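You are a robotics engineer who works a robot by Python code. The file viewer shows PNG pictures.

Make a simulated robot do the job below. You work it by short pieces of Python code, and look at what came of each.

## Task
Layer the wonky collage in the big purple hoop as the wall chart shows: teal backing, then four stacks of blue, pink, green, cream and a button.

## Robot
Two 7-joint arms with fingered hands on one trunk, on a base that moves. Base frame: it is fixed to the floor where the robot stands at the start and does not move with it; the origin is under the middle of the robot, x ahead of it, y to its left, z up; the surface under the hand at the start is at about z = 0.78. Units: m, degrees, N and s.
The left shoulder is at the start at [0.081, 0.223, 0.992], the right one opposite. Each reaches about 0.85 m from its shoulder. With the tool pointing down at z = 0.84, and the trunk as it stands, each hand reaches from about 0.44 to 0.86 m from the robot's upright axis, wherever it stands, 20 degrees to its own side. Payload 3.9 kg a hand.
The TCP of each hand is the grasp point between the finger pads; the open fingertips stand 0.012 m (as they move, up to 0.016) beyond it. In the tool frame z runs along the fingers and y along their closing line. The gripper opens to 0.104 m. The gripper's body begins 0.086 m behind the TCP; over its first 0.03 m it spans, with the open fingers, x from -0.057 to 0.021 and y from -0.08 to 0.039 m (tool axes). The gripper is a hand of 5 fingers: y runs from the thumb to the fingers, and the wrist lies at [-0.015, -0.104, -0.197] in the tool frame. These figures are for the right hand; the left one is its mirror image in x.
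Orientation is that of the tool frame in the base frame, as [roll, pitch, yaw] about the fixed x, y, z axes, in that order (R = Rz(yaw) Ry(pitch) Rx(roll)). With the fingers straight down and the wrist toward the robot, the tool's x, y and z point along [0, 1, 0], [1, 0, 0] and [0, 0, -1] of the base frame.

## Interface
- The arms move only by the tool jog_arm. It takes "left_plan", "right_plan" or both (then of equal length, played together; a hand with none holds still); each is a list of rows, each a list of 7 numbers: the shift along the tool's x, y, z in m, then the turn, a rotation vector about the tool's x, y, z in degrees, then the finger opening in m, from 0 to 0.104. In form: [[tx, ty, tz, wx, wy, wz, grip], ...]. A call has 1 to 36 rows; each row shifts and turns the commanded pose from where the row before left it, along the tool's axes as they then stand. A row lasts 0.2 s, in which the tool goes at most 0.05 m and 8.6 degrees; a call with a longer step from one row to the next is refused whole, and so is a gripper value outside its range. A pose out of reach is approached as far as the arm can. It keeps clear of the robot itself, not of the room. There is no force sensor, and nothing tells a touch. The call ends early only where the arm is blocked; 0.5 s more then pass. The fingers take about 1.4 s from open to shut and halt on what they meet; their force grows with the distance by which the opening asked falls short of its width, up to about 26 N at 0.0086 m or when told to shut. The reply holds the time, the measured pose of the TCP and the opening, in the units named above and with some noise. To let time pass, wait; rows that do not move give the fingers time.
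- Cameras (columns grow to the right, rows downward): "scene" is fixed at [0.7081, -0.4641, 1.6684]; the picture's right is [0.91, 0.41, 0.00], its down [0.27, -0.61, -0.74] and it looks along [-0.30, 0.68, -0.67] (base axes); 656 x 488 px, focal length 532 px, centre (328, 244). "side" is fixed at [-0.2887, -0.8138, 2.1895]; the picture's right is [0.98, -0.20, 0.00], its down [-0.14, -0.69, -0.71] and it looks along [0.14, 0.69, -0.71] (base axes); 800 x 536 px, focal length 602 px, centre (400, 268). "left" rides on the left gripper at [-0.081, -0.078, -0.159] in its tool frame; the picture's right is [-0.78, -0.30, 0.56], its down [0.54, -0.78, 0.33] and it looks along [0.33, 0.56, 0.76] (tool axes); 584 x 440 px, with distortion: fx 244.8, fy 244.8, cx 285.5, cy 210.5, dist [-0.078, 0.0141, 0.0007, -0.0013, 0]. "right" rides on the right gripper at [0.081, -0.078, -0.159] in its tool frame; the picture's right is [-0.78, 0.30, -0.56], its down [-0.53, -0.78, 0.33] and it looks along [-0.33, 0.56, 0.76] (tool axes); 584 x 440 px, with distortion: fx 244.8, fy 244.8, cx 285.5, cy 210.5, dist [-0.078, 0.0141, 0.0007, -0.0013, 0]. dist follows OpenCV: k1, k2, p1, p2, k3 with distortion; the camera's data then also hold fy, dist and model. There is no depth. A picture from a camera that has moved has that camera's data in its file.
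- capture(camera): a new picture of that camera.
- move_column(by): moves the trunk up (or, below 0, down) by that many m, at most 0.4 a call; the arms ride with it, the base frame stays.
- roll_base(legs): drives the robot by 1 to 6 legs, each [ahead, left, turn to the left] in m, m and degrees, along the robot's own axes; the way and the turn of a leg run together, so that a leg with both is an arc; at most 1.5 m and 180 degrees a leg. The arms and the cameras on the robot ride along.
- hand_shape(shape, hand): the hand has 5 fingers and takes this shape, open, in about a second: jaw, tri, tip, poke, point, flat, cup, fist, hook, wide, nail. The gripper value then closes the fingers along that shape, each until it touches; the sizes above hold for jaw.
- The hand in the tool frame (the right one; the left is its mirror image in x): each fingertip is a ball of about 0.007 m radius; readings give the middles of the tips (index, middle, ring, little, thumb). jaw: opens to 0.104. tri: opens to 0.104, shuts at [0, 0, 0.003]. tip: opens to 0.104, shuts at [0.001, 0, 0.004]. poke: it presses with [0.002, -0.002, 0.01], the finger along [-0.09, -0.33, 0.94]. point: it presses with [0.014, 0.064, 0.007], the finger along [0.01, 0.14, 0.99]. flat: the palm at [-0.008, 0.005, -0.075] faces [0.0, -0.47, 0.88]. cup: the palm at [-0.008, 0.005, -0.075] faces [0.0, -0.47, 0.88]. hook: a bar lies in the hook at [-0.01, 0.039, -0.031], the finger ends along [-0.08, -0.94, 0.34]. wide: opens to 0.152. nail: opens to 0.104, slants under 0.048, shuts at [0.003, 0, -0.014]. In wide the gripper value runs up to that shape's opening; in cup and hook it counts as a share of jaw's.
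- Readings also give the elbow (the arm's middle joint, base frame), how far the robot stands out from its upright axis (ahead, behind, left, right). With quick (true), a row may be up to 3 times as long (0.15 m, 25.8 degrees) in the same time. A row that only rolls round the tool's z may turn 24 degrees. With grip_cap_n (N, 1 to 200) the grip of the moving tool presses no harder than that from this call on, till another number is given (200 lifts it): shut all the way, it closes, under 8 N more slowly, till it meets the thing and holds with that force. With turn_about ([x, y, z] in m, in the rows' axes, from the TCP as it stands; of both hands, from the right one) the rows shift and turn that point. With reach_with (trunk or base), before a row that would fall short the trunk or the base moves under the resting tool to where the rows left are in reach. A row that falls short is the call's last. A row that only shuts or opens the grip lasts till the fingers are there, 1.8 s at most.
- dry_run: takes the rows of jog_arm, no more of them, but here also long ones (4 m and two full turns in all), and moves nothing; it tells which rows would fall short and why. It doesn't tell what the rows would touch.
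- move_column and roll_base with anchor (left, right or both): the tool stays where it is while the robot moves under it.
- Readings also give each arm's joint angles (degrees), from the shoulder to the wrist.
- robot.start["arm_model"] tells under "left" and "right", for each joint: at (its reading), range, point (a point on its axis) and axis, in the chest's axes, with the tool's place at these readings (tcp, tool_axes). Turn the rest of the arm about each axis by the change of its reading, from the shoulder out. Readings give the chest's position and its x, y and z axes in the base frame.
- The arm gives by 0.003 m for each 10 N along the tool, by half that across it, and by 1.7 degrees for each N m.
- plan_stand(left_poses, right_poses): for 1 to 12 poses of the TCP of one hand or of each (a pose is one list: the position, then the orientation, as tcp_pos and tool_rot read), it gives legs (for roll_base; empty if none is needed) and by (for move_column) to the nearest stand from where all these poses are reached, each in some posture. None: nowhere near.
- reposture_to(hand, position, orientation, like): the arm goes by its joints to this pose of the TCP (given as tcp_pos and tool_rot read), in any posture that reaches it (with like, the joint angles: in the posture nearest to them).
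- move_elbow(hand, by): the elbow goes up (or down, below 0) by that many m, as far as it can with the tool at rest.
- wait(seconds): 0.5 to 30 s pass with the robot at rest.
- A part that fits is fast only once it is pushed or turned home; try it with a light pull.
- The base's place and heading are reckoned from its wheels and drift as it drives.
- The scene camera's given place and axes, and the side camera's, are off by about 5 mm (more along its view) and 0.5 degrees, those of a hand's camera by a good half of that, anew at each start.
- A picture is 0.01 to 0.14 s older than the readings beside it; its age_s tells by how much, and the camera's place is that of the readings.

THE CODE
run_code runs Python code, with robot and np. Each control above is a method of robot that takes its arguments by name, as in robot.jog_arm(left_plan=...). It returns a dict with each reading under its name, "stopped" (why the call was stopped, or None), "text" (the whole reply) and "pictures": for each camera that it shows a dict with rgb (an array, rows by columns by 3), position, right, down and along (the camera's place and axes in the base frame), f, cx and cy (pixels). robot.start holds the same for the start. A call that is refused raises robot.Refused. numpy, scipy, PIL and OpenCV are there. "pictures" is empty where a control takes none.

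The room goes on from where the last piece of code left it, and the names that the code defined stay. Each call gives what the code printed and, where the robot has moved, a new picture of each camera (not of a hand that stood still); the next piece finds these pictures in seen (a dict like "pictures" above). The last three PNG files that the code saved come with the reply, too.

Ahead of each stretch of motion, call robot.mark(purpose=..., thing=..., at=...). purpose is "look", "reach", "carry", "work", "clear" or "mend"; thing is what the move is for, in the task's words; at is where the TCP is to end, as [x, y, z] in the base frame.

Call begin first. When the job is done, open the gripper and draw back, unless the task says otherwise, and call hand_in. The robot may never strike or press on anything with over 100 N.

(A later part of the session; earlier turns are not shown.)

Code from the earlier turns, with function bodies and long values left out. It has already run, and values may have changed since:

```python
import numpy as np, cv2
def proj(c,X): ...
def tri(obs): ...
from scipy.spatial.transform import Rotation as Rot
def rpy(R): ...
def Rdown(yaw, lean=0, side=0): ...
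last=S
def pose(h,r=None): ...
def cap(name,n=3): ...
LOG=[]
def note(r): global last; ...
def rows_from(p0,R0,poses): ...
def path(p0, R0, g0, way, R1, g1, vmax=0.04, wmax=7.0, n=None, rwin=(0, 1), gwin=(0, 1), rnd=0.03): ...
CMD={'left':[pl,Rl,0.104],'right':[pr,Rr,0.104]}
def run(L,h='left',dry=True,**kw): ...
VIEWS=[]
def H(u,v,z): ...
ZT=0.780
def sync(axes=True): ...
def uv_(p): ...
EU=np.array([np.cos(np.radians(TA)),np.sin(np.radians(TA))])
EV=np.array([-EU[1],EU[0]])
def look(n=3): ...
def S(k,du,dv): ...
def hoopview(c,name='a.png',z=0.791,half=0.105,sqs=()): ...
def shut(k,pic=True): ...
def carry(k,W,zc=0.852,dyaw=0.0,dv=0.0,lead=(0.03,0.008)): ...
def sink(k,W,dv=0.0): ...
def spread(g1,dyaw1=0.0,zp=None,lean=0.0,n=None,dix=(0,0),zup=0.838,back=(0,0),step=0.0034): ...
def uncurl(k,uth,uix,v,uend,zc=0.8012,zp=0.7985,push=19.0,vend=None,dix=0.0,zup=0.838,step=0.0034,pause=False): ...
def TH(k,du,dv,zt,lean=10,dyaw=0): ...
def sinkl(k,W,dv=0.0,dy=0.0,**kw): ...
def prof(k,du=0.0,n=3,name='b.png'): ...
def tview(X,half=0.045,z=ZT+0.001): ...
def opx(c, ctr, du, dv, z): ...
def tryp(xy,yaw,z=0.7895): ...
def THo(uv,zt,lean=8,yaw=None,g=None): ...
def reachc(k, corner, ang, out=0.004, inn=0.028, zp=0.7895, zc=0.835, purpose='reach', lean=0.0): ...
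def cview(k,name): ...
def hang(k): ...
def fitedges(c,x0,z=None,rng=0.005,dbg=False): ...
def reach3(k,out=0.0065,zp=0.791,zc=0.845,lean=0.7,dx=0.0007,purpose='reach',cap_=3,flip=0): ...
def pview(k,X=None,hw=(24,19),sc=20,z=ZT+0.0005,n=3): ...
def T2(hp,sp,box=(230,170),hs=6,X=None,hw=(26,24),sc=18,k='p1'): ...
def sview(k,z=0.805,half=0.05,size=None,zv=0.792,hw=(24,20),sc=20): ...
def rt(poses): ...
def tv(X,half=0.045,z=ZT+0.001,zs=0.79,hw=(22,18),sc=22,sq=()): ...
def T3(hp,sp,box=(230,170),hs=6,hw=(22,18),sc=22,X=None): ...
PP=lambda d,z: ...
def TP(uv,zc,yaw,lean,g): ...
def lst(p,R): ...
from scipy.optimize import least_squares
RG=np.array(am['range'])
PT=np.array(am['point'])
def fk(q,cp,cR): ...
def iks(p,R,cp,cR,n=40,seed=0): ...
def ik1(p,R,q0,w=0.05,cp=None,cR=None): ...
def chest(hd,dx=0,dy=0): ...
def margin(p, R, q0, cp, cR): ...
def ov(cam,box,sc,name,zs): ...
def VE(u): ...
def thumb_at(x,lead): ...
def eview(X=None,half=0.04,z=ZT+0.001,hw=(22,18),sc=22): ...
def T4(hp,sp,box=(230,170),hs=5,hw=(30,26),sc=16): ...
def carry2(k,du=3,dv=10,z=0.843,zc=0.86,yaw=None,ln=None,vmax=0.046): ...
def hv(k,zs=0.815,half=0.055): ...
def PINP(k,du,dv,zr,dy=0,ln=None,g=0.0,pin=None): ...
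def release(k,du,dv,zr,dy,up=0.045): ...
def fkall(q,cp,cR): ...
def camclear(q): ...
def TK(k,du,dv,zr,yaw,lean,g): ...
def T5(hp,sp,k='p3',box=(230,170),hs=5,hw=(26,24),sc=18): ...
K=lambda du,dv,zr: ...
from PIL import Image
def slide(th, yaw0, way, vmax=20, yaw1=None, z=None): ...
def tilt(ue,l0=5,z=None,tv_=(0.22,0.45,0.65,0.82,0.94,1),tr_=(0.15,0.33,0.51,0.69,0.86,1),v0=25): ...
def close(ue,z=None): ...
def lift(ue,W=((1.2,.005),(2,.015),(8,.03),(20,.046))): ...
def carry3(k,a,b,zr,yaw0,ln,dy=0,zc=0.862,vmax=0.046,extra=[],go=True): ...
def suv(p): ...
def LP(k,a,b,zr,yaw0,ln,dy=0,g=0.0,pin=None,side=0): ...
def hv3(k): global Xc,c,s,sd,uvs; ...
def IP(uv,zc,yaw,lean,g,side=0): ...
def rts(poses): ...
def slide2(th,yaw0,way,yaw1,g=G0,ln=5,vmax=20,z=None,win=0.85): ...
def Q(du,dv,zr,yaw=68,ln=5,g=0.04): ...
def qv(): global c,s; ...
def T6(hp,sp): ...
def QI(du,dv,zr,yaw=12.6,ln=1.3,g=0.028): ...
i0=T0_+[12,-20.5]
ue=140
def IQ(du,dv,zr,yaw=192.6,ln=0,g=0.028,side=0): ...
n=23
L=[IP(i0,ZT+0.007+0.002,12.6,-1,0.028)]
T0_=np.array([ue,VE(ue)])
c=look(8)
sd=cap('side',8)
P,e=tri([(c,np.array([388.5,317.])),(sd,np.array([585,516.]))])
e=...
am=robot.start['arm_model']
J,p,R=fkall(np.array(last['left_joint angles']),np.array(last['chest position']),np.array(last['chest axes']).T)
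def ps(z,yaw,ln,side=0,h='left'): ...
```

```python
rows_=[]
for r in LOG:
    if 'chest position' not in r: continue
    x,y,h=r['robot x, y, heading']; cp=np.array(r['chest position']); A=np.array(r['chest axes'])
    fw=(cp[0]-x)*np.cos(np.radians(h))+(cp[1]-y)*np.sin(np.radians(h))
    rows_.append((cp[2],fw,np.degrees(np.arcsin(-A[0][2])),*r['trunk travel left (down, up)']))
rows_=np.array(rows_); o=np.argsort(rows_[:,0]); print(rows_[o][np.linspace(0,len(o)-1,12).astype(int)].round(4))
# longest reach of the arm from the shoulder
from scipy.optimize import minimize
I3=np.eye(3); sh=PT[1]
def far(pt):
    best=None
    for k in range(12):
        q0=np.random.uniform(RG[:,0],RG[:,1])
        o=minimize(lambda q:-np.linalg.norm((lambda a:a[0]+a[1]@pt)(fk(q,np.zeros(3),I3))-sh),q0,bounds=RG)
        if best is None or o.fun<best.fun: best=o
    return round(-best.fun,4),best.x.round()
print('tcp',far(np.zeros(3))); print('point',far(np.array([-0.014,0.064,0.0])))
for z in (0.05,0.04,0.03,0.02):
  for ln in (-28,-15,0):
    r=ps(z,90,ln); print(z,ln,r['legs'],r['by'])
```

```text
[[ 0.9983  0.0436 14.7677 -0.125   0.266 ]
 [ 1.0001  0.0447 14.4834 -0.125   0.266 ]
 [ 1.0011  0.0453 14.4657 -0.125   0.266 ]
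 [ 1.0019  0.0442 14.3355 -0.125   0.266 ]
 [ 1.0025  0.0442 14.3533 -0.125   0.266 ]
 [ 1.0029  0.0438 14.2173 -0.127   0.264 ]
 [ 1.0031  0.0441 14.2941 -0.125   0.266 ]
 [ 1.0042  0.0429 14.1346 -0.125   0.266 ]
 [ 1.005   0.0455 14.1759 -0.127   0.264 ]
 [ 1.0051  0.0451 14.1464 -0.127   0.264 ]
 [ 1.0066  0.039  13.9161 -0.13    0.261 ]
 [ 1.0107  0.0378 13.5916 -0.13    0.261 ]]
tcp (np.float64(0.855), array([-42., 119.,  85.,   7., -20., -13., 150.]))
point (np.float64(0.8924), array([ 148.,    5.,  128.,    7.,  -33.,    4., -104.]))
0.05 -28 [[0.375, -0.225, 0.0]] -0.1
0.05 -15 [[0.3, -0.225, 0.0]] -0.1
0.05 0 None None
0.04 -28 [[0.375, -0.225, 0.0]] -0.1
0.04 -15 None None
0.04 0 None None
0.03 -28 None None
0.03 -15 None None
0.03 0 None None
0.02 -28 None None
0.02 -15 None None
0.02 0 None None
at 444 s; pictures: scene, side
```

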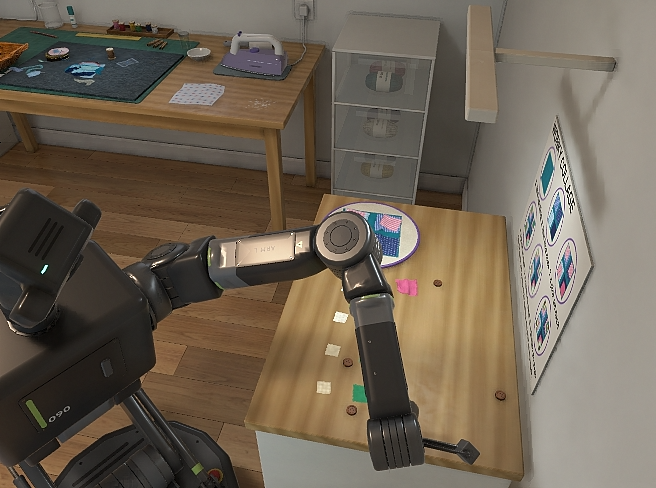

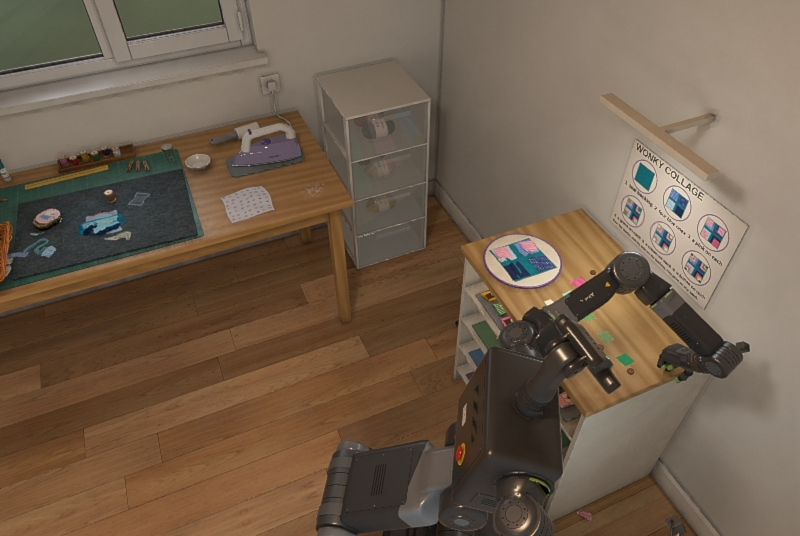

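```python
def floormap(cam,z,ctr=(0.35,-0.35),half=0.75,N=1000,name=None):
    a=np.linspace(half,-half,N); U,V=np.meshgrid(a,a,indexing='ij')
    P=np.stack([ctr[0]+U*EU[0]+V*EV[0],ctr[1]+U*EU[1]+V*EV[1],np.full_like(U,z)],-1)
    q=proj(cam,P).astype(np.float32); d=(P-cam['position']); al=d@cam['along']; bad=al<0.55*np.linalg.norm(d,axis=-1); q[bad]=-10
    im=cv2.remap(cam['rgb'],q[...,0],q[...,1],cv2.INTER_CUBIC); im=np.clip(im*1.5,0,255).astype(np.uint8)
    def px(X): d=np.array(X[:2])-ctr; return (int((half-d@EV)/(2*half)*N),int((half-d@EU)/(2*half)*N))
    for u_ in range(-1000,700,100):
        for v_ in range(-1700,200,100):
            q_=px(H(u_/1000,v_/1000,0)); cv2.circle(im,q_,1,(255,255,0),-1)
            if u_%200==0 and v_%200==0: cv2.putText(im,f'{u_},{v_}',q_,0,0.33,(255,255,0),1)
    x,y,h=last['robot x, y, heading']; cv2.circle(im,px((x,y)),4,(255,0,0),-1); cv2.circle(im,px((x,y)),int(0.3/(2*half)*N),(255,0,0),1)
    cv2.line(im,px((x,y)),px((x+0.3*np.cos(np.radians(h)),y+0.3*np.sin(np.radians(h)))),(255,0,0),1)
    if name: Image.fromarray(im).save(name)
    return im
floormap(c,0.0,name='a.png')
# earlier views that look to the right
cand=[(i,round(float(v['along']@np.r_[-EV,0]),2),uv_(v['position']).tolist()) for i,v in enumerate(VIEWS) if i>len(VIEWS)-40]
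print(cand)
floormap(sd,0.0,name='b.png'); s=cap('scene',4); floormap(s,0.1,name='c.png')
```

```text
[(129, -0.2, [-144.7, -122.8]), (130, -0.39, [80.9, -331.8]), (131, -0.39, [80.9, -331.8]), (132, -0.22, [49.6, -351.1]), (133, -0.22, [49.6, -351.1]), (134, 0.57, [61.0, -422.4]), (135, 0.57, [60.7, -421.4]), (136, 0.61, [67.5, -464.9]), (137, -0.1, [69.0, -625.4]), (138, -0.1, [70.6, -618.4]), (139, -0.1, [71.4, -599.2]), (140, -0.1, [-29.0, 9.9]), (141, -0.14, [-22.3, -29.7]), (142, -0.14, [-17.8, -61.9]), (143, -0.07, [-63.0, -1.6]), (144, -0.07, [-62.8, -11.3]), (145, -0.07, [-64.5, -1.2]), (146, -0.07, [-51.2, -6.5]), (147, -0.07, [-51.2, -6.5]), (148, -0.15, [-50.1, -9.7]), (149, 0.62, [67.5, -317.3]), (150, 0.61, [68.4, -466.2]), (151, -0.1, [69.6, -625.9]), (152, -0.1, [69.3, -619.8]), (153, -0.1, [70.4, -599.6]), (154, -0.33, [-23.6, -22.5]), (155, -0.33, [-23.6, -22.5]), (156, -0.48, [-53.0, -64.0]), (157, -0.48, [-13.6, -64.5]), (158, -0.48, [-12.5, -64.5]), (159, 0.62, [70.0, -178.5]), (160, 0.62, [63.8, -184.7]), (161, 0.07, [52.2, -557.9]), (162, 0.07, [67.7, -567.4]), (163, 0.07, [67.7, -567.4]), (164, 0.56, [79.7, -446.2]), (165, 0.56, [79.7, -446.2]), (166, -0.54, [221.9, -635.0]), (167, -0.54, [221.9, -635.0])]
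at 444 s; pictures: a.png, b.png, c.png
```

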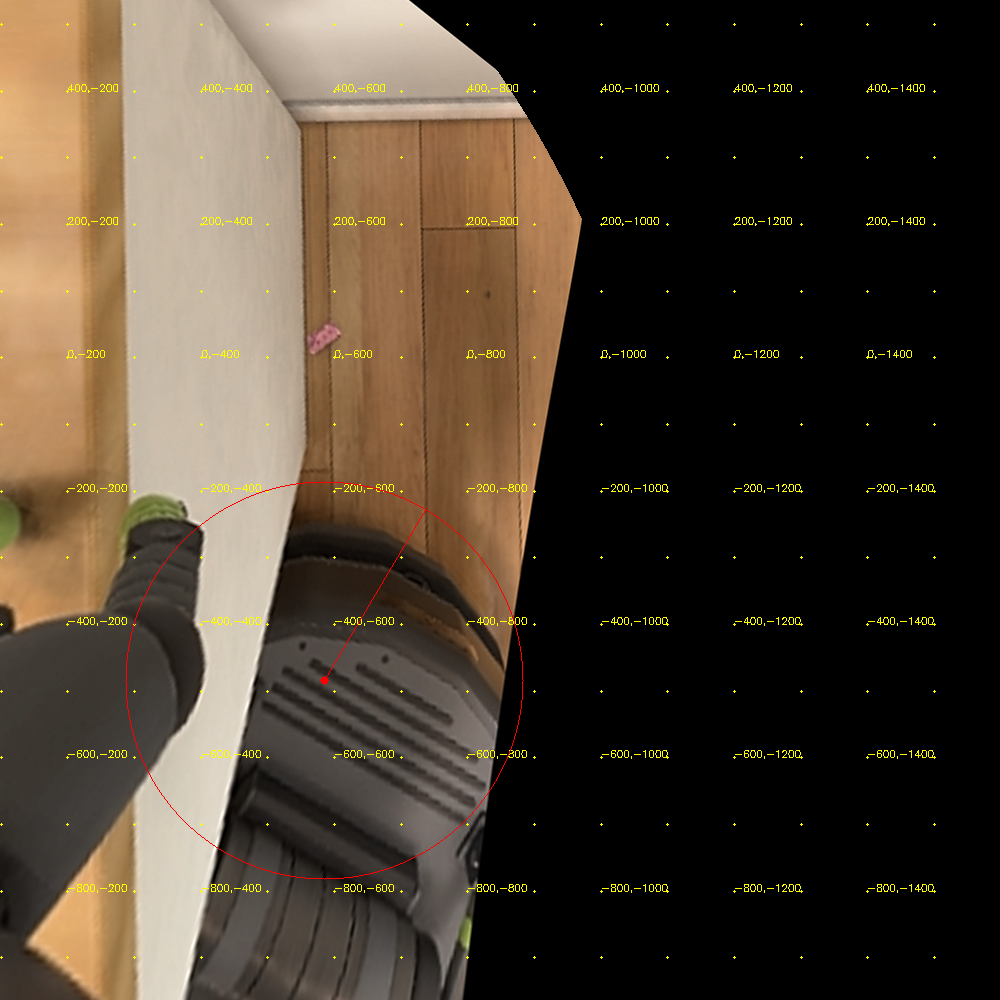

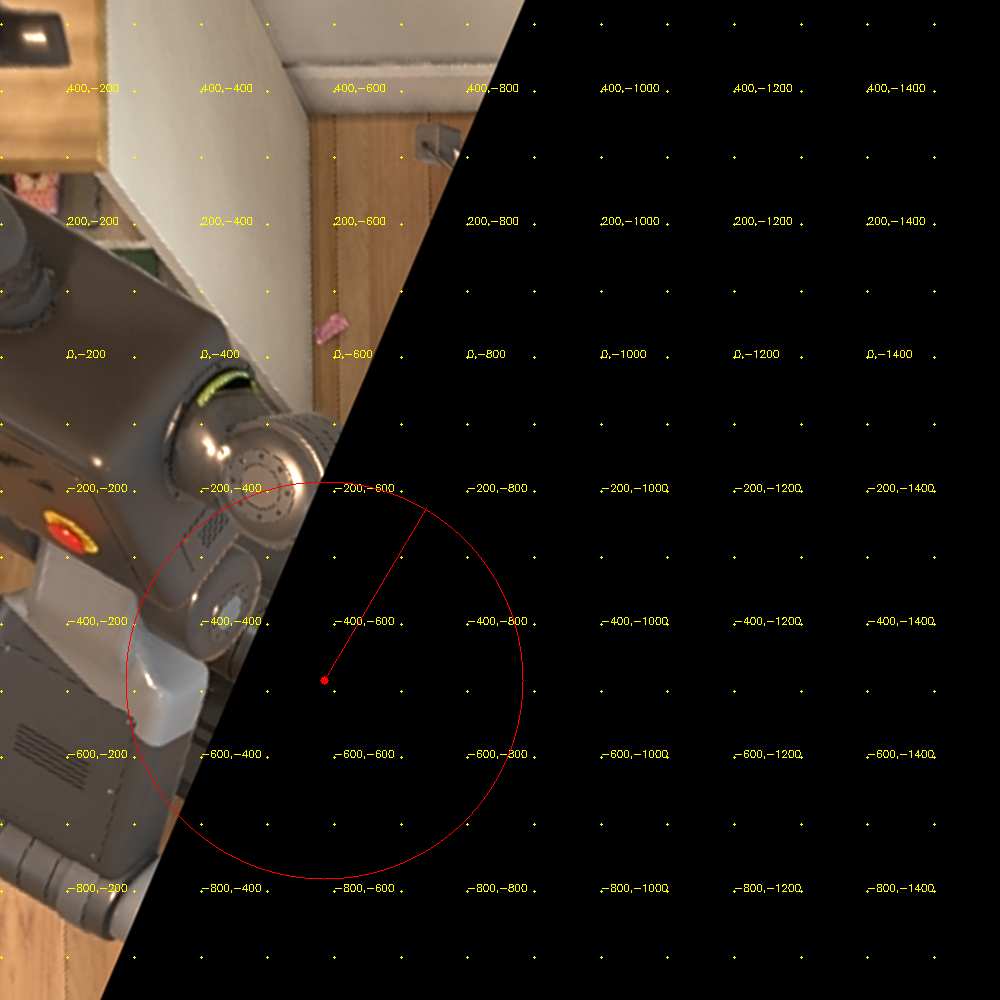

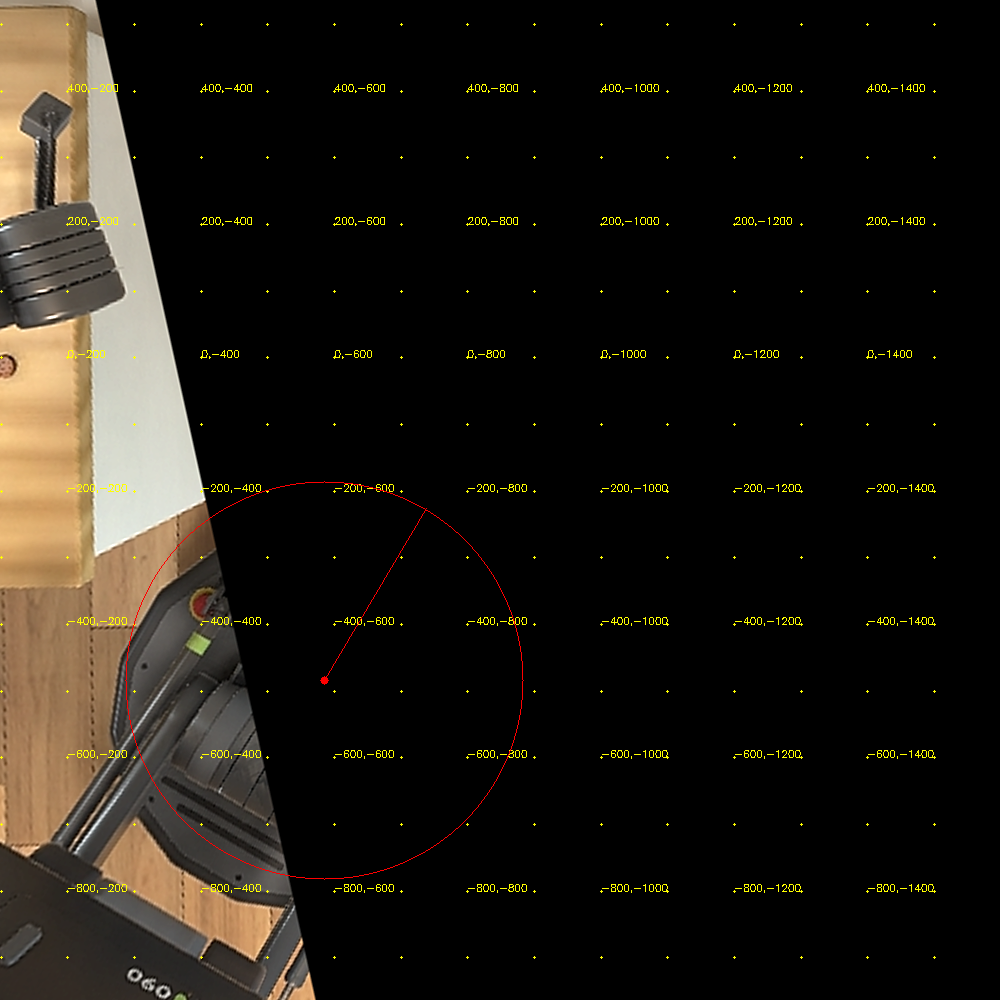

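```python
cr=cap('right',4); Image.fromarray(cv2.resize(cr['rgb'],None,fx=2,fy=2,interpolation=cv2.INTER_LANCZOS4)).save('a.png')
floormap(cr,0.0,ctr=(0.35,-0.55),half=0.9,name='b.png')
a=floormap(VIEWS[162],0.0,ctr=(0.35,-0.55),half=0.9,N=800); b=floormap(VIEWS[150],0.0,ctr=(0.35,-0.55),half=0.9,N=800); Image.fromarray(np.hstack([a,b])).save('c.png')
```

```text
at 444 s; pictures: a.png, b.png, c.png
```

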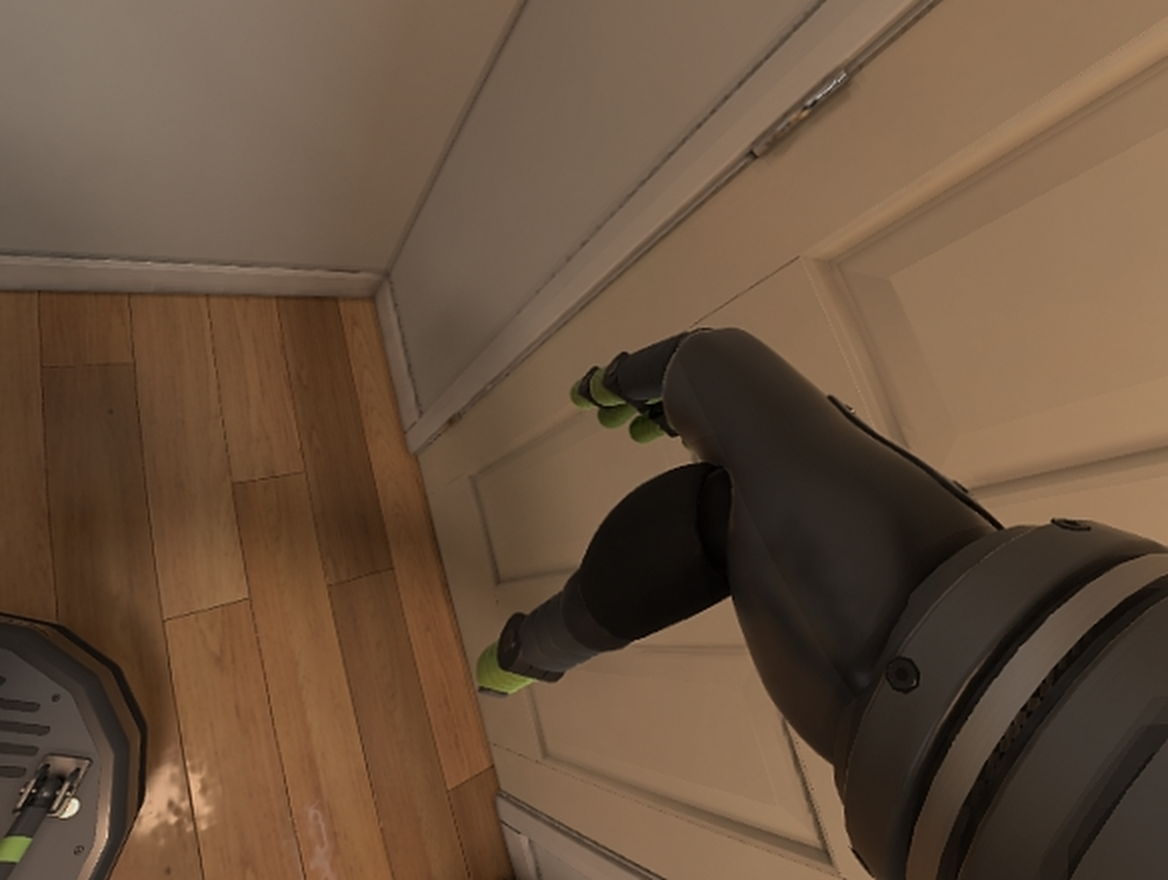

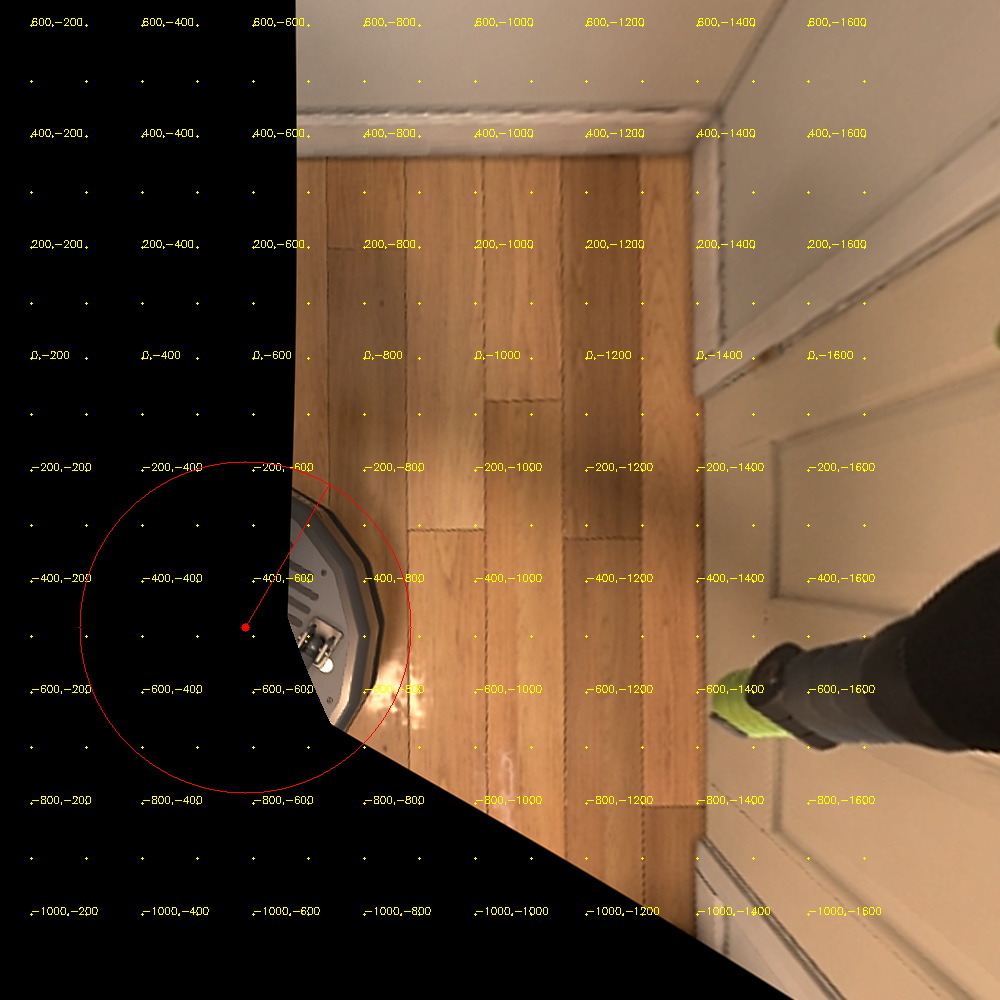

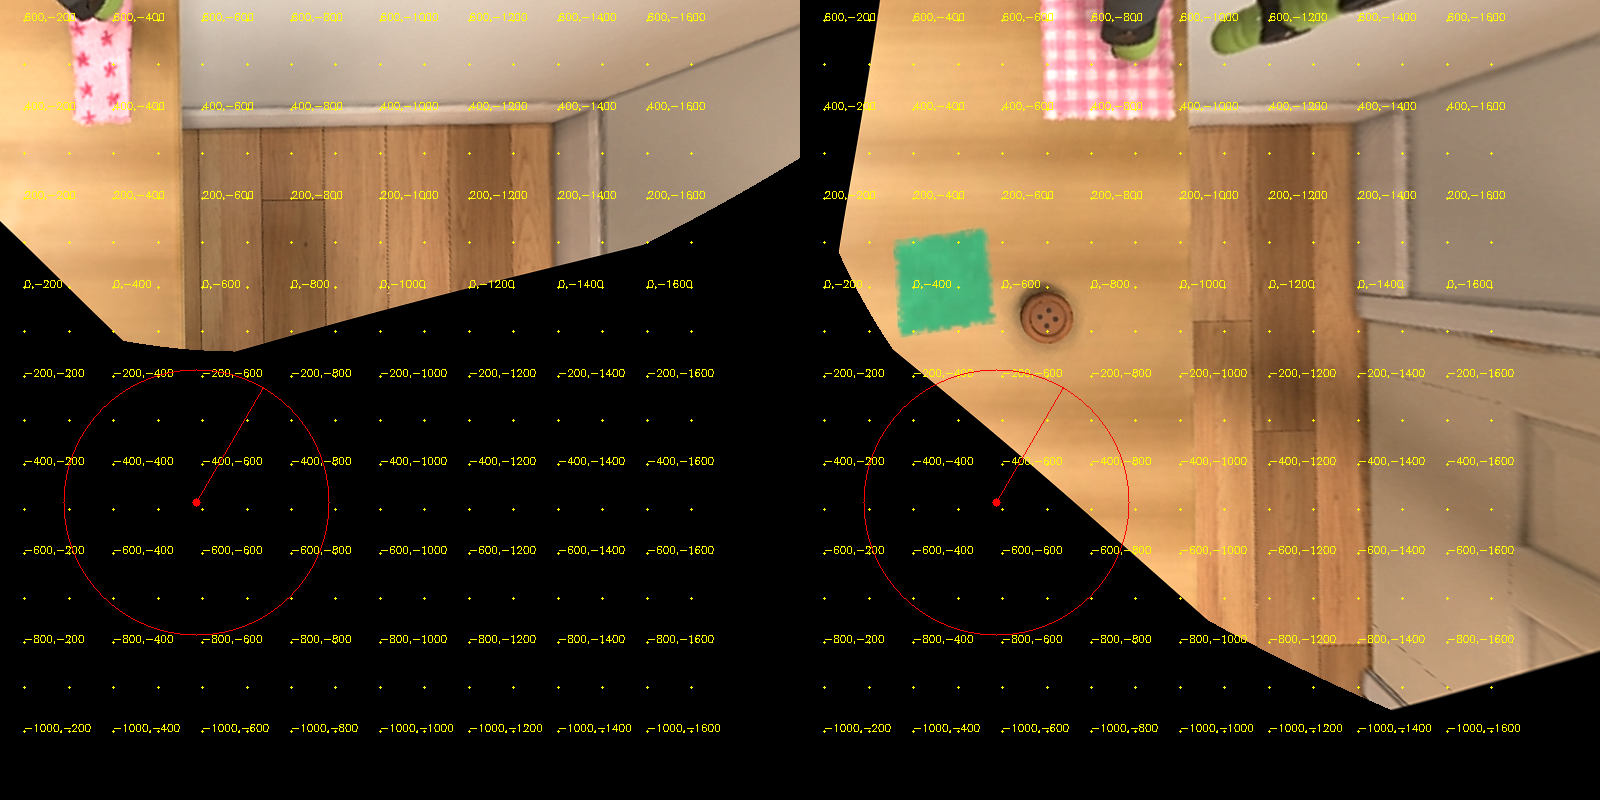

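```python
def RB(x,y,z,r=None):
    bx,by,h=(r or last)['robot x, y, heading']; a=np.radians(h); return np.array([bx+x*np.cos(a)-y*np.sin(a),by+x*np.sin(a)+y*np.cos(a),z])
def BR(P,r=None):
    bx,by,h=(r or last)['robot x, y, heading']; a=np.radians(h); d=np.array(P,float)-[bx,by,0]; return np.array([d[0]*np.cos(a)+d[1]*np.sin(a),-d[0]*np.sin(a)+d[1]*np.cos(a),d[2]])
hd=lambda: last['robot x, y, heading'][2]
p,R,g=CMD['left']; print(BR(p).round(3),BR(last['left_elbow']).round(3),BR(last['right_tcp_pos']).round(3),BR(last['right_elbow']).round(3)); print(CMD['right'])
for yw in (180,140,100):
  L=path(p,R,g,[p+[0,0,0.07],RB(0.5,0.32,0.6),RB(0.24,0.28,0.22)],Rdown(hd()+yw,-20),0.104,vmax=0.048,n=30)
  print(yw,robot.dry_run(left_plan=rows_from(p,R,L))['text'][:400])
pr_,Rr=pose('right')
for tg_,ln in (((0.33,-0.27,0.6),20),((0.3,-0.28,0.45),0)):
  L=path(pr_,Rr,0.104,[RB(*tg_)],Rdown(hd()+90,ln),0.104,vmax=0.048)
  d=robot.dry_run(right_plan=rows_from(pr_,Rr,L)); print(len(L),d['text'][:400],[k for k in d])
```

```text
[0.525 0.338 0.793] [0.328 0.412 1.094] [ 0.376 -0.365  1.   ] [ 0.112 -0.549  1.023]
[array([ 0.38, -0.36,  1.  ]), array([[ 0.17364818,  0.98480775,  0.        ],
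       [ 0.98480775, -0.17364818, -0.        ],
       [ 0.        ,  0.        , -1.        ]]), np.float64(0.104)]
180 left hand would fall short: row 14, 15, 16, 17, 18, 19, 20, 21, 22, 23, 24, 25, 26, 27, 28, 29, 30 (row 14: joint 1, 2 at its end (1 is at the shoulder); short by 0.012 m and 0.0 degrees; another posture of the arm reaches the last pose; with reach_with the robot looks for a place from which the rows are in reach)
left fingertips at the last pose, as now bent (base frame): [[0.354, 0.058, 0.208], 
140 left hand would fall short: row 15, 16, 17, 18, 19, 20, 21, 22, 23, 24, 25, 26, 27, 28, 29, 30 (row 15: joint 1, 2 at its end (1 is at the shoulder); short by 0.032 m and 3.0 degrees; another posture of the arm reaches the last pose; with reach_with the robot looks for a place from which the rows are in reach)
left fingertips at the last pose, as now bent (base frame): [[0.364, 0.05, 0.208], [0.35
100 left hand would fall short: row 15, 16, 17, 18, 19, 20, 21, 22, 23, 24, 25, 26, 27, 28, 29, 30 (row 15: joint 1, 2 at its end (1 is at the shoulder); short by 0.019 m and 3.0 degrees; another posture of the arm reaches the last pose; with reach_with the robot looks for a place from which the rows are in reach)
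left fingertips at the last pose, as now bent (base frame): [[0.366, 0.037, 0.208], [0.3
12 right hand would fall short: row 4, 5, 6, 7, 8, 9, 10, 11, 12 (row 4: joint 4 at its end (1 is at the shoulder); short by 0.03 m and 2.0 degrees; another posture of the arm reaches the last pose; with reach_with the robot looks for a place from which the rows are in reach)
right fingertips at the last pose, as now bent (base frame): [[0.313, -0.521, 0.617], [0.309, -0.538, 0.616], [0.302, -0.553,  ['stopped', 'text', 'right hand would fall short', 'right fingertips at the last pose, as now bent (base frame)', 'pictures']
16 right hand would fall short: row 5, 6, 7, 8, 9, 10, 11, 12, 13, 14, 15, 16 (row 5: joint 4 at its end (1 is at the shoulder); short by 0.032 m and 1.0 degrees; another posture of the arm reaches the last pose; with reach_with the robot looks for a place from which the rows are in reach)
right fingertips at the last pose, as now bent (base frame): [[0.284, -0.522, 0.447], [0.279, -0.538, 0.446], [0 ['stopped', 'text', 'right hand would fall short', 'right fingertips at the last pose, as now bent (base frame)', 'pictures']
at 444 s; pictures: scene, side
```

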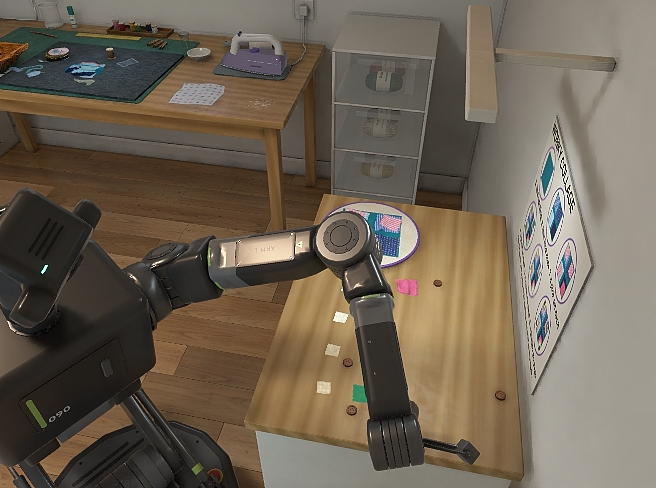

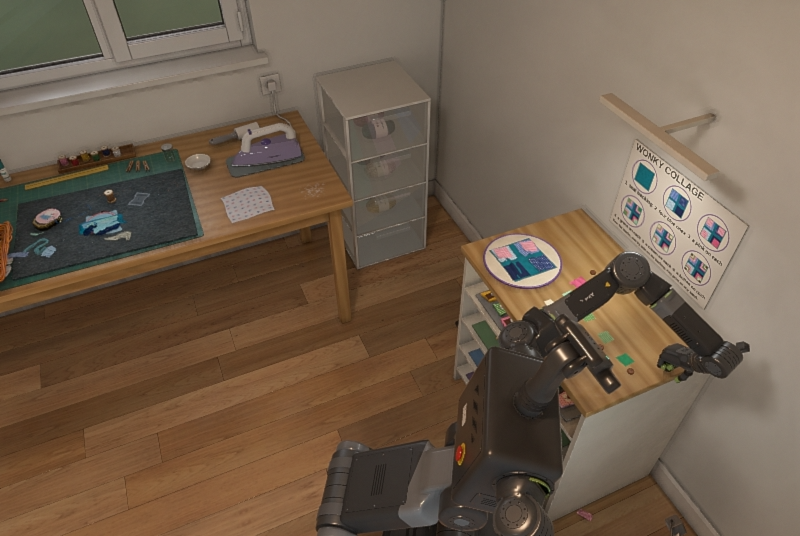

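```python
AM={h:{k:np.array(v,float) for k,v in am[h].items()} for h in ('left','right')}
def fkh(h,q,cp,cR):
    m=AM[h]; R=np.eye(3); t=np.zeros(3); J=[]
    for i in range(7):
        ax=m['axis'][i]/np.linalg.norm(m['axis'][i]); J.append(cp+cR@(R@m['point'][i]+t)); Ri=Rot.from_rotvec(ax*np.radians(q[i]-m['at'][i])).as_matrix(); t=t+R@(m['point'][i]-Ri@m['point'][i]); R=R@Ri
    return np.array(J),cp+cR@(R@m['tcp']+t),cR@R@m['tool_axes'].T
def chest(dz=0.0):   # in the robot's own frame
    a=np.radians(14.3-dz*100); return np.array([0.044-dz*0.55,0,1.002+dz]),Rot.from_rotvec([0,a,0]).as_matrix()
def ikh(h,p,R,q0,cp,cR,w=0.02):
    rg=AM[h]['range']
    def f(q):
        J,a,b=fkh(h,q,cp,cR); return np.r_[(a-p)*1000,np.degrees(Rot.from_matrix(R.T@b).as_rotvec())*3,w*(q-q0)]
    o=least_squares(f,np.clip(q0,rg[:,0]+2,rg[:,1]-2),bounds=(rg[:,0]+1,rg[:,1]-1),max_nfev=150); return o.x,np.linalg.norm(o.fun[:6])
cp,cR=chest(); qL=np.array(last['left_joint angles']); qR=np.array(last['right_joint angles'])
print(fkh('left',qL,cp,cR)[1],fkh('right',qR,cp,cR)[1])
rng=np.random.default_rng(0)
for h,tp,Rr,qq in (('left',np.array([0.24,0.29,0.22]),Rdown(180,-22),qL),('right',np.array([0.3,-0.28,0.4]),Rdown(90,0),qR)):
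    sols=[]
    for i in range(40):
        rg=AM[h]['range']; q,e=ikh(h,tp,Rr,rng.uniform(rg[:,0],rg[:,1]) if i else qq,cp,cR,0.005)
        if e<0.5: sols.append(q)
    sols.sort(key=lambda q:np.abs(q-qq).sum())
    for q in sols[:14]:
        P=np.array([np.vstack([fkh(h,qq+(q-qq)*t,cp,cR)[0][[3,5]],fkh(h,qq+(q-qq)*t,cp,cR)[1]]) for t in np.linspace(0,1,21)])
        print(h,q.round(),'elbow',P[-1,0].round(2),'max x',P[...,0].max().round(2),'y',P[...,1].min().round(2),P[...,1].max().round(2))
```

```text
[0.52325346 0.33935138 0.79136964] [ 0.37804728 -0.36489705  0.99739361]
left [ 14.  28. -57.  58.  10. -47. 141.] elbow [0.09 0.36 0.7 ] max x 0.56 y 0.24 0.78
left [  5.  19. -29.  58.  -1. -48. 122.] elbow [0.05 0.32 0.68] max x 0.56 y 0.24 0.78
left [  4.  17. -24.  58.  -3. -48. 119.] elbow [0.04 0.31 0.68] max x 0.56 y 0.24 0.79
left [ 31.  32. -95.  58.  23. -42. 163.] elbow [0.16 0.38 0.72] max x 0.56 y 0.24 0.77
left [  3.  -5.  19.  58. -22. -42.  86.] elbow [0.04 0.2  0.67] max x 0.56 y 0.2 0.81
left [  37.   31. -108.   58.   26.  -40.  171.] elbow [0.19 0.37 0.72] max x 0.56 y 0.24 0.77
left [ 10. -16.  47.  58. -32. -35.  65.] elbow [0.07 0.14 0.67] max x 0.56 y 0.14 0.85
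left [ 47. -16. 132.  58. 163.  13. 153.] elbow [0.24 0.14 0.72] max x 0.6 y 0.14 0.92
left [ 15. -19.  58.  58. -34. -33.  57.] elbow [0.09 0.13 0.68] max x 0.56 y 0.13 0.86
left [  4.  -7.  24.  58. 156.  41. -97.] elbow [0.04 0.19 0.67] max x 0.56 y 0.19 0.74
left [  21.  -22.   73.   58.  143.   28. -135.] elbow [0.12 0.12 0.69] max x 0.57 y 0.12 0.84
left [ 51. -11. 146.  58.   2. -12. -59.] elbow [0.26 0.17 0.73] max x 0.6 y 0.17 0.94
left [ 51. -11. 146.  58.   2. -12. -59.] elbow [0.26 0.17 0.73] max x 0.6 y 0.17 0.94
left [  37.  -22.  107.   58.  145.   19. -166.] elbow [0.19 0.12 0.7 ] max x 0.57 y 0.12 0.89
right [ 29.  59. -88. 105. 152.  49. -72.] elbow [ 0.13 -0.5   0.81] max x 0.56 y -0.55 -0.17
right [  52.   56. -119.  105.  152.   55.  -56.] elbow [ 0.2  -0.49  0.83] max x 0.55 y -0.55 -0.16
right [  70.   46. -146.  105.  155.   63.  -39.] elbow [ 0.27 -0.45  0.85] max x 0.53 y -0.55 -0.14
right [ 22.  59. -79. 105. -28. -47. 104.] elbow [ 0.11 -0.5   0.81] max x 0.55 y -0.55 -0.16
right [ 25.  59. -83. 105. -28. -47. 106.] elbow [ 0.12 -0.5   0.81] max x 0.55 y -0.55 -0.16
right [  7.  56. -59. 105. -26. -43.  92.] elbow [ 0.07 -0.49  0.79] max x 0.55 y -0.55 -0.15
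right [ 32.  59. -92. 105. -28. -49. 110.] elbow [ 0.14 -0.5   0.82] max x 0.55 y -0.55 -0.17
right [ 34.  59. -95. 105. -28. -50. 112.] elbow [ 0.14 -0.5   0.82] max x 0.54 y -0.55 -0.17
right [  40.   59. -102.  105.  -28.  -51.  115.] elbow [ 0.16 -0.49  0.82] max x 0.54 y -0.55 -0.16
right [-14.  41. -26. 105. -15. -35.  59.] elbow [-0.02 -0.43  0.76] max x 0.57 y -0.55 -0.11
right [-17.  34. -18. 105.  -9. -33.  45.] elbow [-0.05 -0.4   0.75] max x 0.58 y -0.55 -0.09
right [  61.   53. -131.  105.  -27.  -58.  131.] elbow [ 0.23 -0.48  0.84] max x 0.53 y -0.55 -0.15
right [-19.  28. -11. 105.  -3. -32.  32.] elbow [-0.06 -0.37  0.74] max x 0.59 y -0.55 -0.08
right [  63.   52. -134.  105.  -27.  -59.  133.] elbow [ 0.23 -0.47  0.84] max x 0.53 y -0.55 -0.15
at 444 s; pictures: none, as the robot has not moved
```

```python
pr_,Rr=pose('right')
for way in ([(0.5,-0.35,0.85),(0.47,-0.32,0.55),(0.3,-0.29,0.33)],[(0.52,-0.36,0.9),(0.5,-0.33,0.6),(0.33,-0.29,0.33)]):
  for ln in (0,15):
    L=path(pr_,Rr,0.104,[RB(*w) for w in way],Rdown(hd()+85,ln),0.104,vmax=0.048,rnd=0.12)
    print(len(L),ln,robot.dry_run(right_plan=rows_from(pr_,Rr,L))['text'][:260].replace('\n',' '))
p,R,g=CMD['left']
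for mid in ((0.33,0.45,0.88),(0.25,0.55,0.88),(0.3,0.55,0.88)):
  for yw in (180,140,100):
    A=path(p,R,g,[p+[0,0,0.08],RB(*mid)],Rdown(hd()+yw,-5),0.104,vmax=0.048,n=10)
    B=path(*A[-1],[RB(0.28,0.45,0.6),RB(0.24,0.29,0.22)],Rdown(hd()+180,-20),0.104,vmax=0.048,n=24,rnd=0.1)
    print(mid,yw,robot.dry_run(left_plan=rows_from(p,R,A+B))['text'][:260].replace('\n',' '))
```

```text
22 0 right hand would fall short: row 14, 15, 16, 17, 18, 19, 20, 21, 22 (row 14: joint 5 at its end (1 is at the shoulder); short by 0.008 m and 0.0 degrees; another posture of the arm reaches the last pose; with reach_with the robot looks for a place from which t
22 15 right hand would fall short: row 12, 13, 14, 15, 16, 17, 18, 19, 20, 21 (row 12: joint 5 at its end (1 is at the shoulder); short by 0.006 m and 0.0 degrees; another posture of the arm reaches the last pose; with reach_with the robot looks for a place from whi
22 0 right hand would fall short: row 15, 16, 17, 18, 19, 20, 21, 22 (row 15: joint 5 at its end (1 is at the shoulder); short by 0.027 m and 0.0 degrees; another posture of the arm reaches the last pose; with reach_with the robot looks for a place from which the r
22 15 right hand would fall short: row 13, 14, 15, 16, 17, 18, 19, 20, 21, 22 (row 13: joint 5 at its end (1 is at the shoulder); short by 0.028 m and 1.0 degrees; another posture of the arm reaches the last pose; with reach_with the robot looks for a place from whi
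(0.33, 0.45, 0.88) 180 every row is in reach left fingertips at the last pose, as now bent (base frame): [[0.357, 0.067, 0.208], [0.347, 0.065, 0.265], [0.331, 0.069, 0.273], [0.321, 0.073, 0.28], [0.344, 0.029, 0.224]]
(0.33, 0.45, 0.88) 140 every row is in reach left fingertips at the last pose, as now bent (base frame): [[0.357, 0.067, 0.208], [0.347, 0.064, 0.265], [0.332, 0.069, 0.273], [0.322, 0.073, 0.28], [0.344, 0.029, 0.224]]
(0.33, 0.45, 0.88) 100 every row is in reach left fingertips at the last pose, as now bent (base frame): [[0.357, 0.067, 0.208], [0.347, 0.064, 0.266], [0.332, 0.069, 0.273], [0.321, 0.073, 0.281], [0.344, 0.029, 0.224]]
(0.25, 0.55, 0.88) 180 every row is in reach left fingertips at the last pose, as now bent (base frame): [[0.357, 0.067, 0.208], [0.347, 0.065, 0.265], [0.332, 0.069, 0.273], [0.321, 0.074, 0.28], [0.344, 0.029, 0.224]]
(0.25, 0.55, 0.88) 140 every row is in reach left fingertips at the last pose, as now bent (base frame): [[0.357, 0.067, 0.208], [0.347, 0.065, 0.265], [0.331, 0.07, 0.273], [0.321, 0.074, 0.28], [0.344, 0.029, 0.224]]
(0.25, 0.55, 0.88) 100 every row is in reach left fingertips at the last pose, as now bent (base frame): [[0.357, 0.067, 0.208], [0.347, 0.064, 0.265], [0.331, 0.069, 0.273], [0.321, 0.073, 0.28], [0.344, 0.029, 0.223]]
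(0.3, 0.55, 0.88) 180 every row is in reach left fingertips at the last pose, as now bent (base frame): [[0.357, 0.067, 0.208], [0.346, 0.065, 0.266], [0.331, 0.069, 0.273], [0.321, 0.073, 0.281], [0.344, 0.029, 0.224]]
(0.3, 0.55, 0.88) 140 every row is in reach left fingertips at the last pose, as now bent (base frame): [[0.357, 0.067, 0.208], [0.347, 0.065, 0.266], [0.332, 0.07, 0.273], [0.321, 0.074, 0.281], [0.344, 0.029, 0.224]]
(0.3, 0.55, 0.88) 100 every row is in reach left fingertips at the last pose, as now bent (base frame): [[0.357, 0.067, 0.208], [0.347, 0.064, 0.265], [0.332, 0.069, 0.273], [0.321, 0.073, 0.28], [0.344, 0.029, 0.224]]
at 444 s; pictures: scene, side
```

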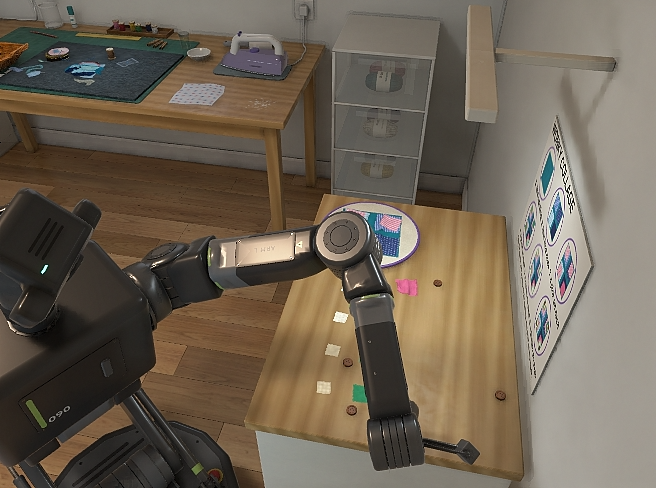

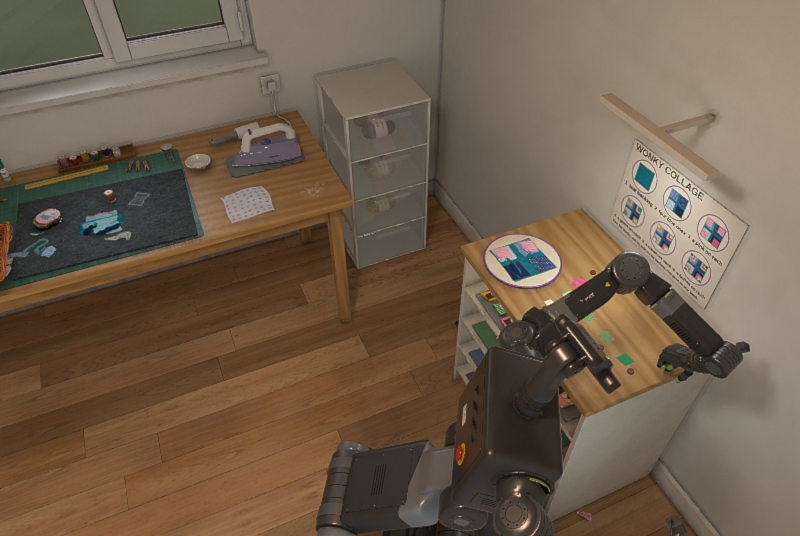

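```python
p,R,g=CMD['left']
robot.mark(purpose='mend',thing='fallen pink patch',at=[float(v) for v in RB(0.33,0.45,0.88)])
A=[(p+[0,0,0.012],R,g)]+path(p+[0,0,0.012],R,g,[p+[-0.01,0.02,0.085],RB(0.33,0.45,0.88)],Rdown(hd()+165,-5),0.06,vmax=0.046,rwin=(0.1,1))
run(A); print(last['left_joint angles'],BR(last['left_elbow']).round(3))
tp=np.array([0.27,-0.29,0.30]); q,e=ikh('right',tp,Rdown(85,0),np.array([-12,18,-8,85,-3,-25,30.]),cp,cR,0.05); print(q.round(),e)
P=np.array([np.vstack([fkh('right',qR+(q-qR)*t,cp,cR)[0][[3,5]],fkh('right',qR+(q-qR)*t,cp,cR)[1]]) for t in np.linspace(0,1,11)]); print(P[:,2].round(2).tolist(),P[-1,0].round(2))
```

```text
t 447.3 stop None tcp [0.4884 0.1723 0.8777] err [-0.5  0.5 -2.3] rot [-174.7, 0.0, 146.2] gap 0.0593 ix [-0.1, 36.9, 3.5] mid [7.9, -4.8, -46.8] th [-0.2, -38.2, 2.3]
[44.6, 115.1, -20.7, 135.7, 83.5, -93.3, 109.4] [0.033 0.524 1.114]
[-15.  15.  -6.  80.  -9. -15.  28.] 0.0263859015736363
[[0.38, -0.36, 1.0], [0.41, -0.28, 0.98], [0.44, -0.2, 0.98], [0.46, -0.13, 0.98], [0.5, -0.1, 0.98], [0.56, -0.1, 0.96], [0.61, -0.13, 0.89], [0.64, -0.18, 0.76], [0.6, -0.23, 0.6], [0.47, -0.27, 0.43], [0.27, -0.29, 0.3]] [-0.06 -0.31  0.71]
at 447 s; pictures: scene, left, side
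```

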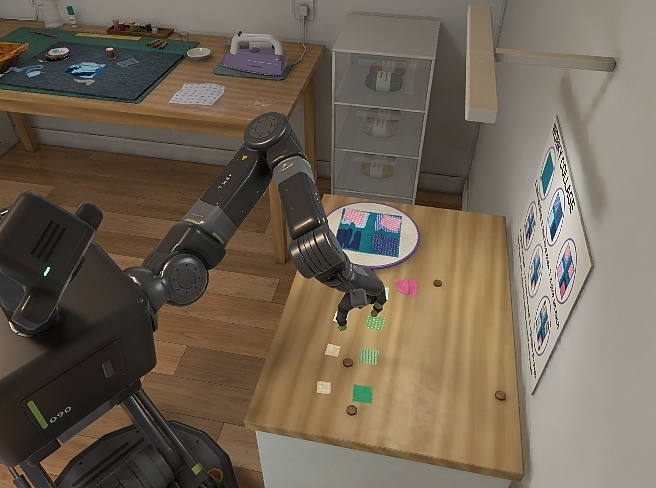

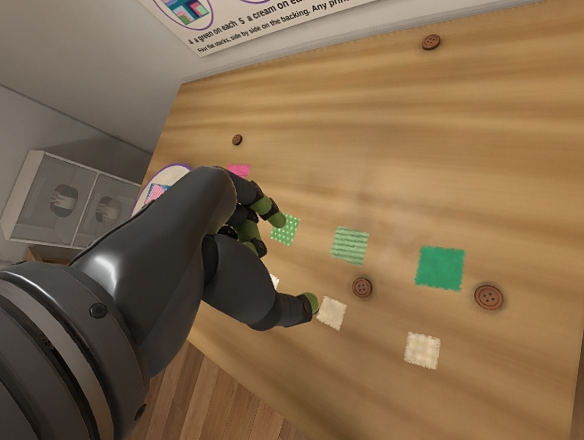

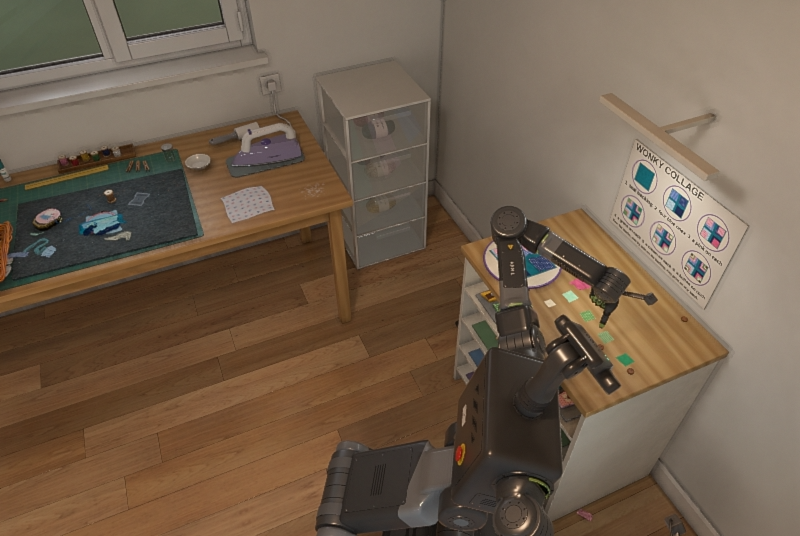

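```python
robot.mark(purpose='mend',thing='fallen pink patch',at=[float(v) for v in RB(*tp)])
try:
    r=note(robot.reposture_to(hand='right',position=[float(v) for v in RB(*tp)],orientation=[float(v) for v in rpy(Rdown(hd()+85,0))],like=[float(v) for v in q]))
    print(r['stopped'],r['right_joint angles'],BR(r['right_tcp_pos']).round(3),BR(r['right_elbow']).round(3),r['stands out'],r['time'])
except robot.Refused as e: print('refused',e)
```

```text
None [-14.8, 13.9, -4.4, 80.8, -5.6, -14.9, 23.7] [ 0.269 -0.29   0.3  ] [-0.057 -0.302  0.703] [0.363, 0.441, 0.603, 0.357] 453.1
at 453 s; pictures: scene, right, side
```

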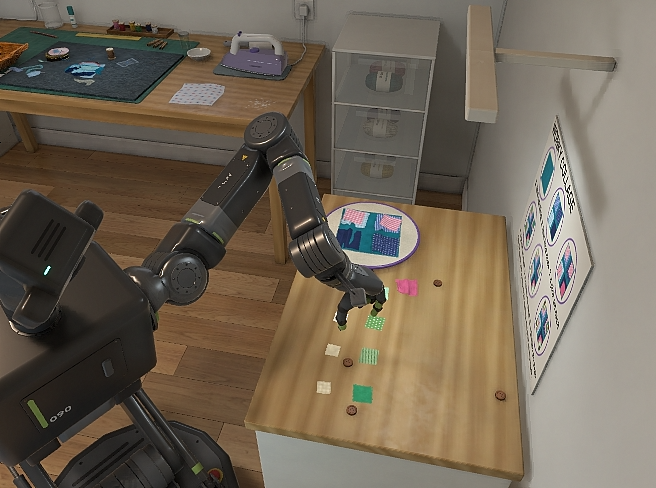

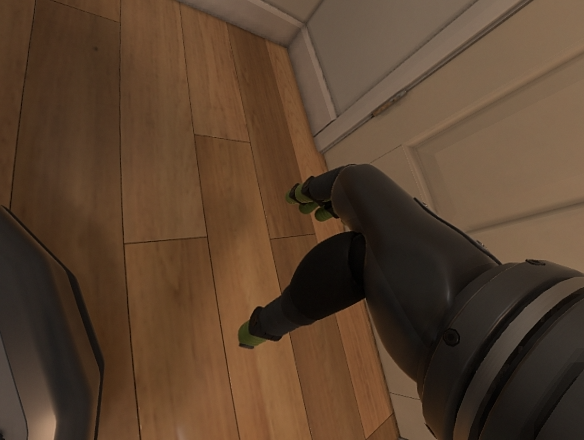

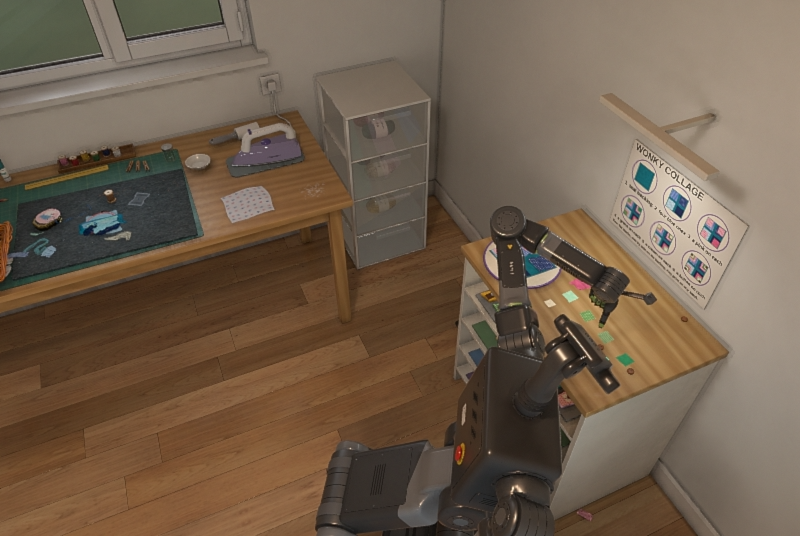

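```python
REFV=look(4); BASE0=list(last['robot x, y, heading'])
def goto(u,v,h):
    d=BR(H(u/1000,v/1000,0)); return [float(d[0]),float(d[1]),float(h-hd())]
def rebase():
    # commanded pose after the base or trunk has moved
    p,R=pose('left'); CMD['left']=[p,R,CMD['left'][2]]; sync()
lg=goto(-570,-905,12.6); print(lg)
robot.mark(purpose='mend',thing='fallen pink patch',at=[float(v) for v in H(-0.24,-0.455,0.88)])
r=note(robot.roll_base(legs=[lg])); print(r['stopped'],r['robot x, y, heading'],uv_(r['robot x, y, heading'][:2]),r['time'],r['text'][:200])
```

```text
[0.088144672251973, -0.31879806553707957, 31.4]
None [0.1009, -0.4715, 11.4] [-481.8 -916.7] 455.7 time: 455.7
left_tcp_pos: [0.3314, 0.0372, 0.8799]
left_tool_rot: [-174.8, 0.0, 176.8]
left_finger_gap: 0.0593
left_shape: tip
left_fingertips: [[-0.0001, 0.0369, 0.0035], [0.0079, -0.0048, -0.0468],
at 456 s; pictures: scene, right, left, side
```

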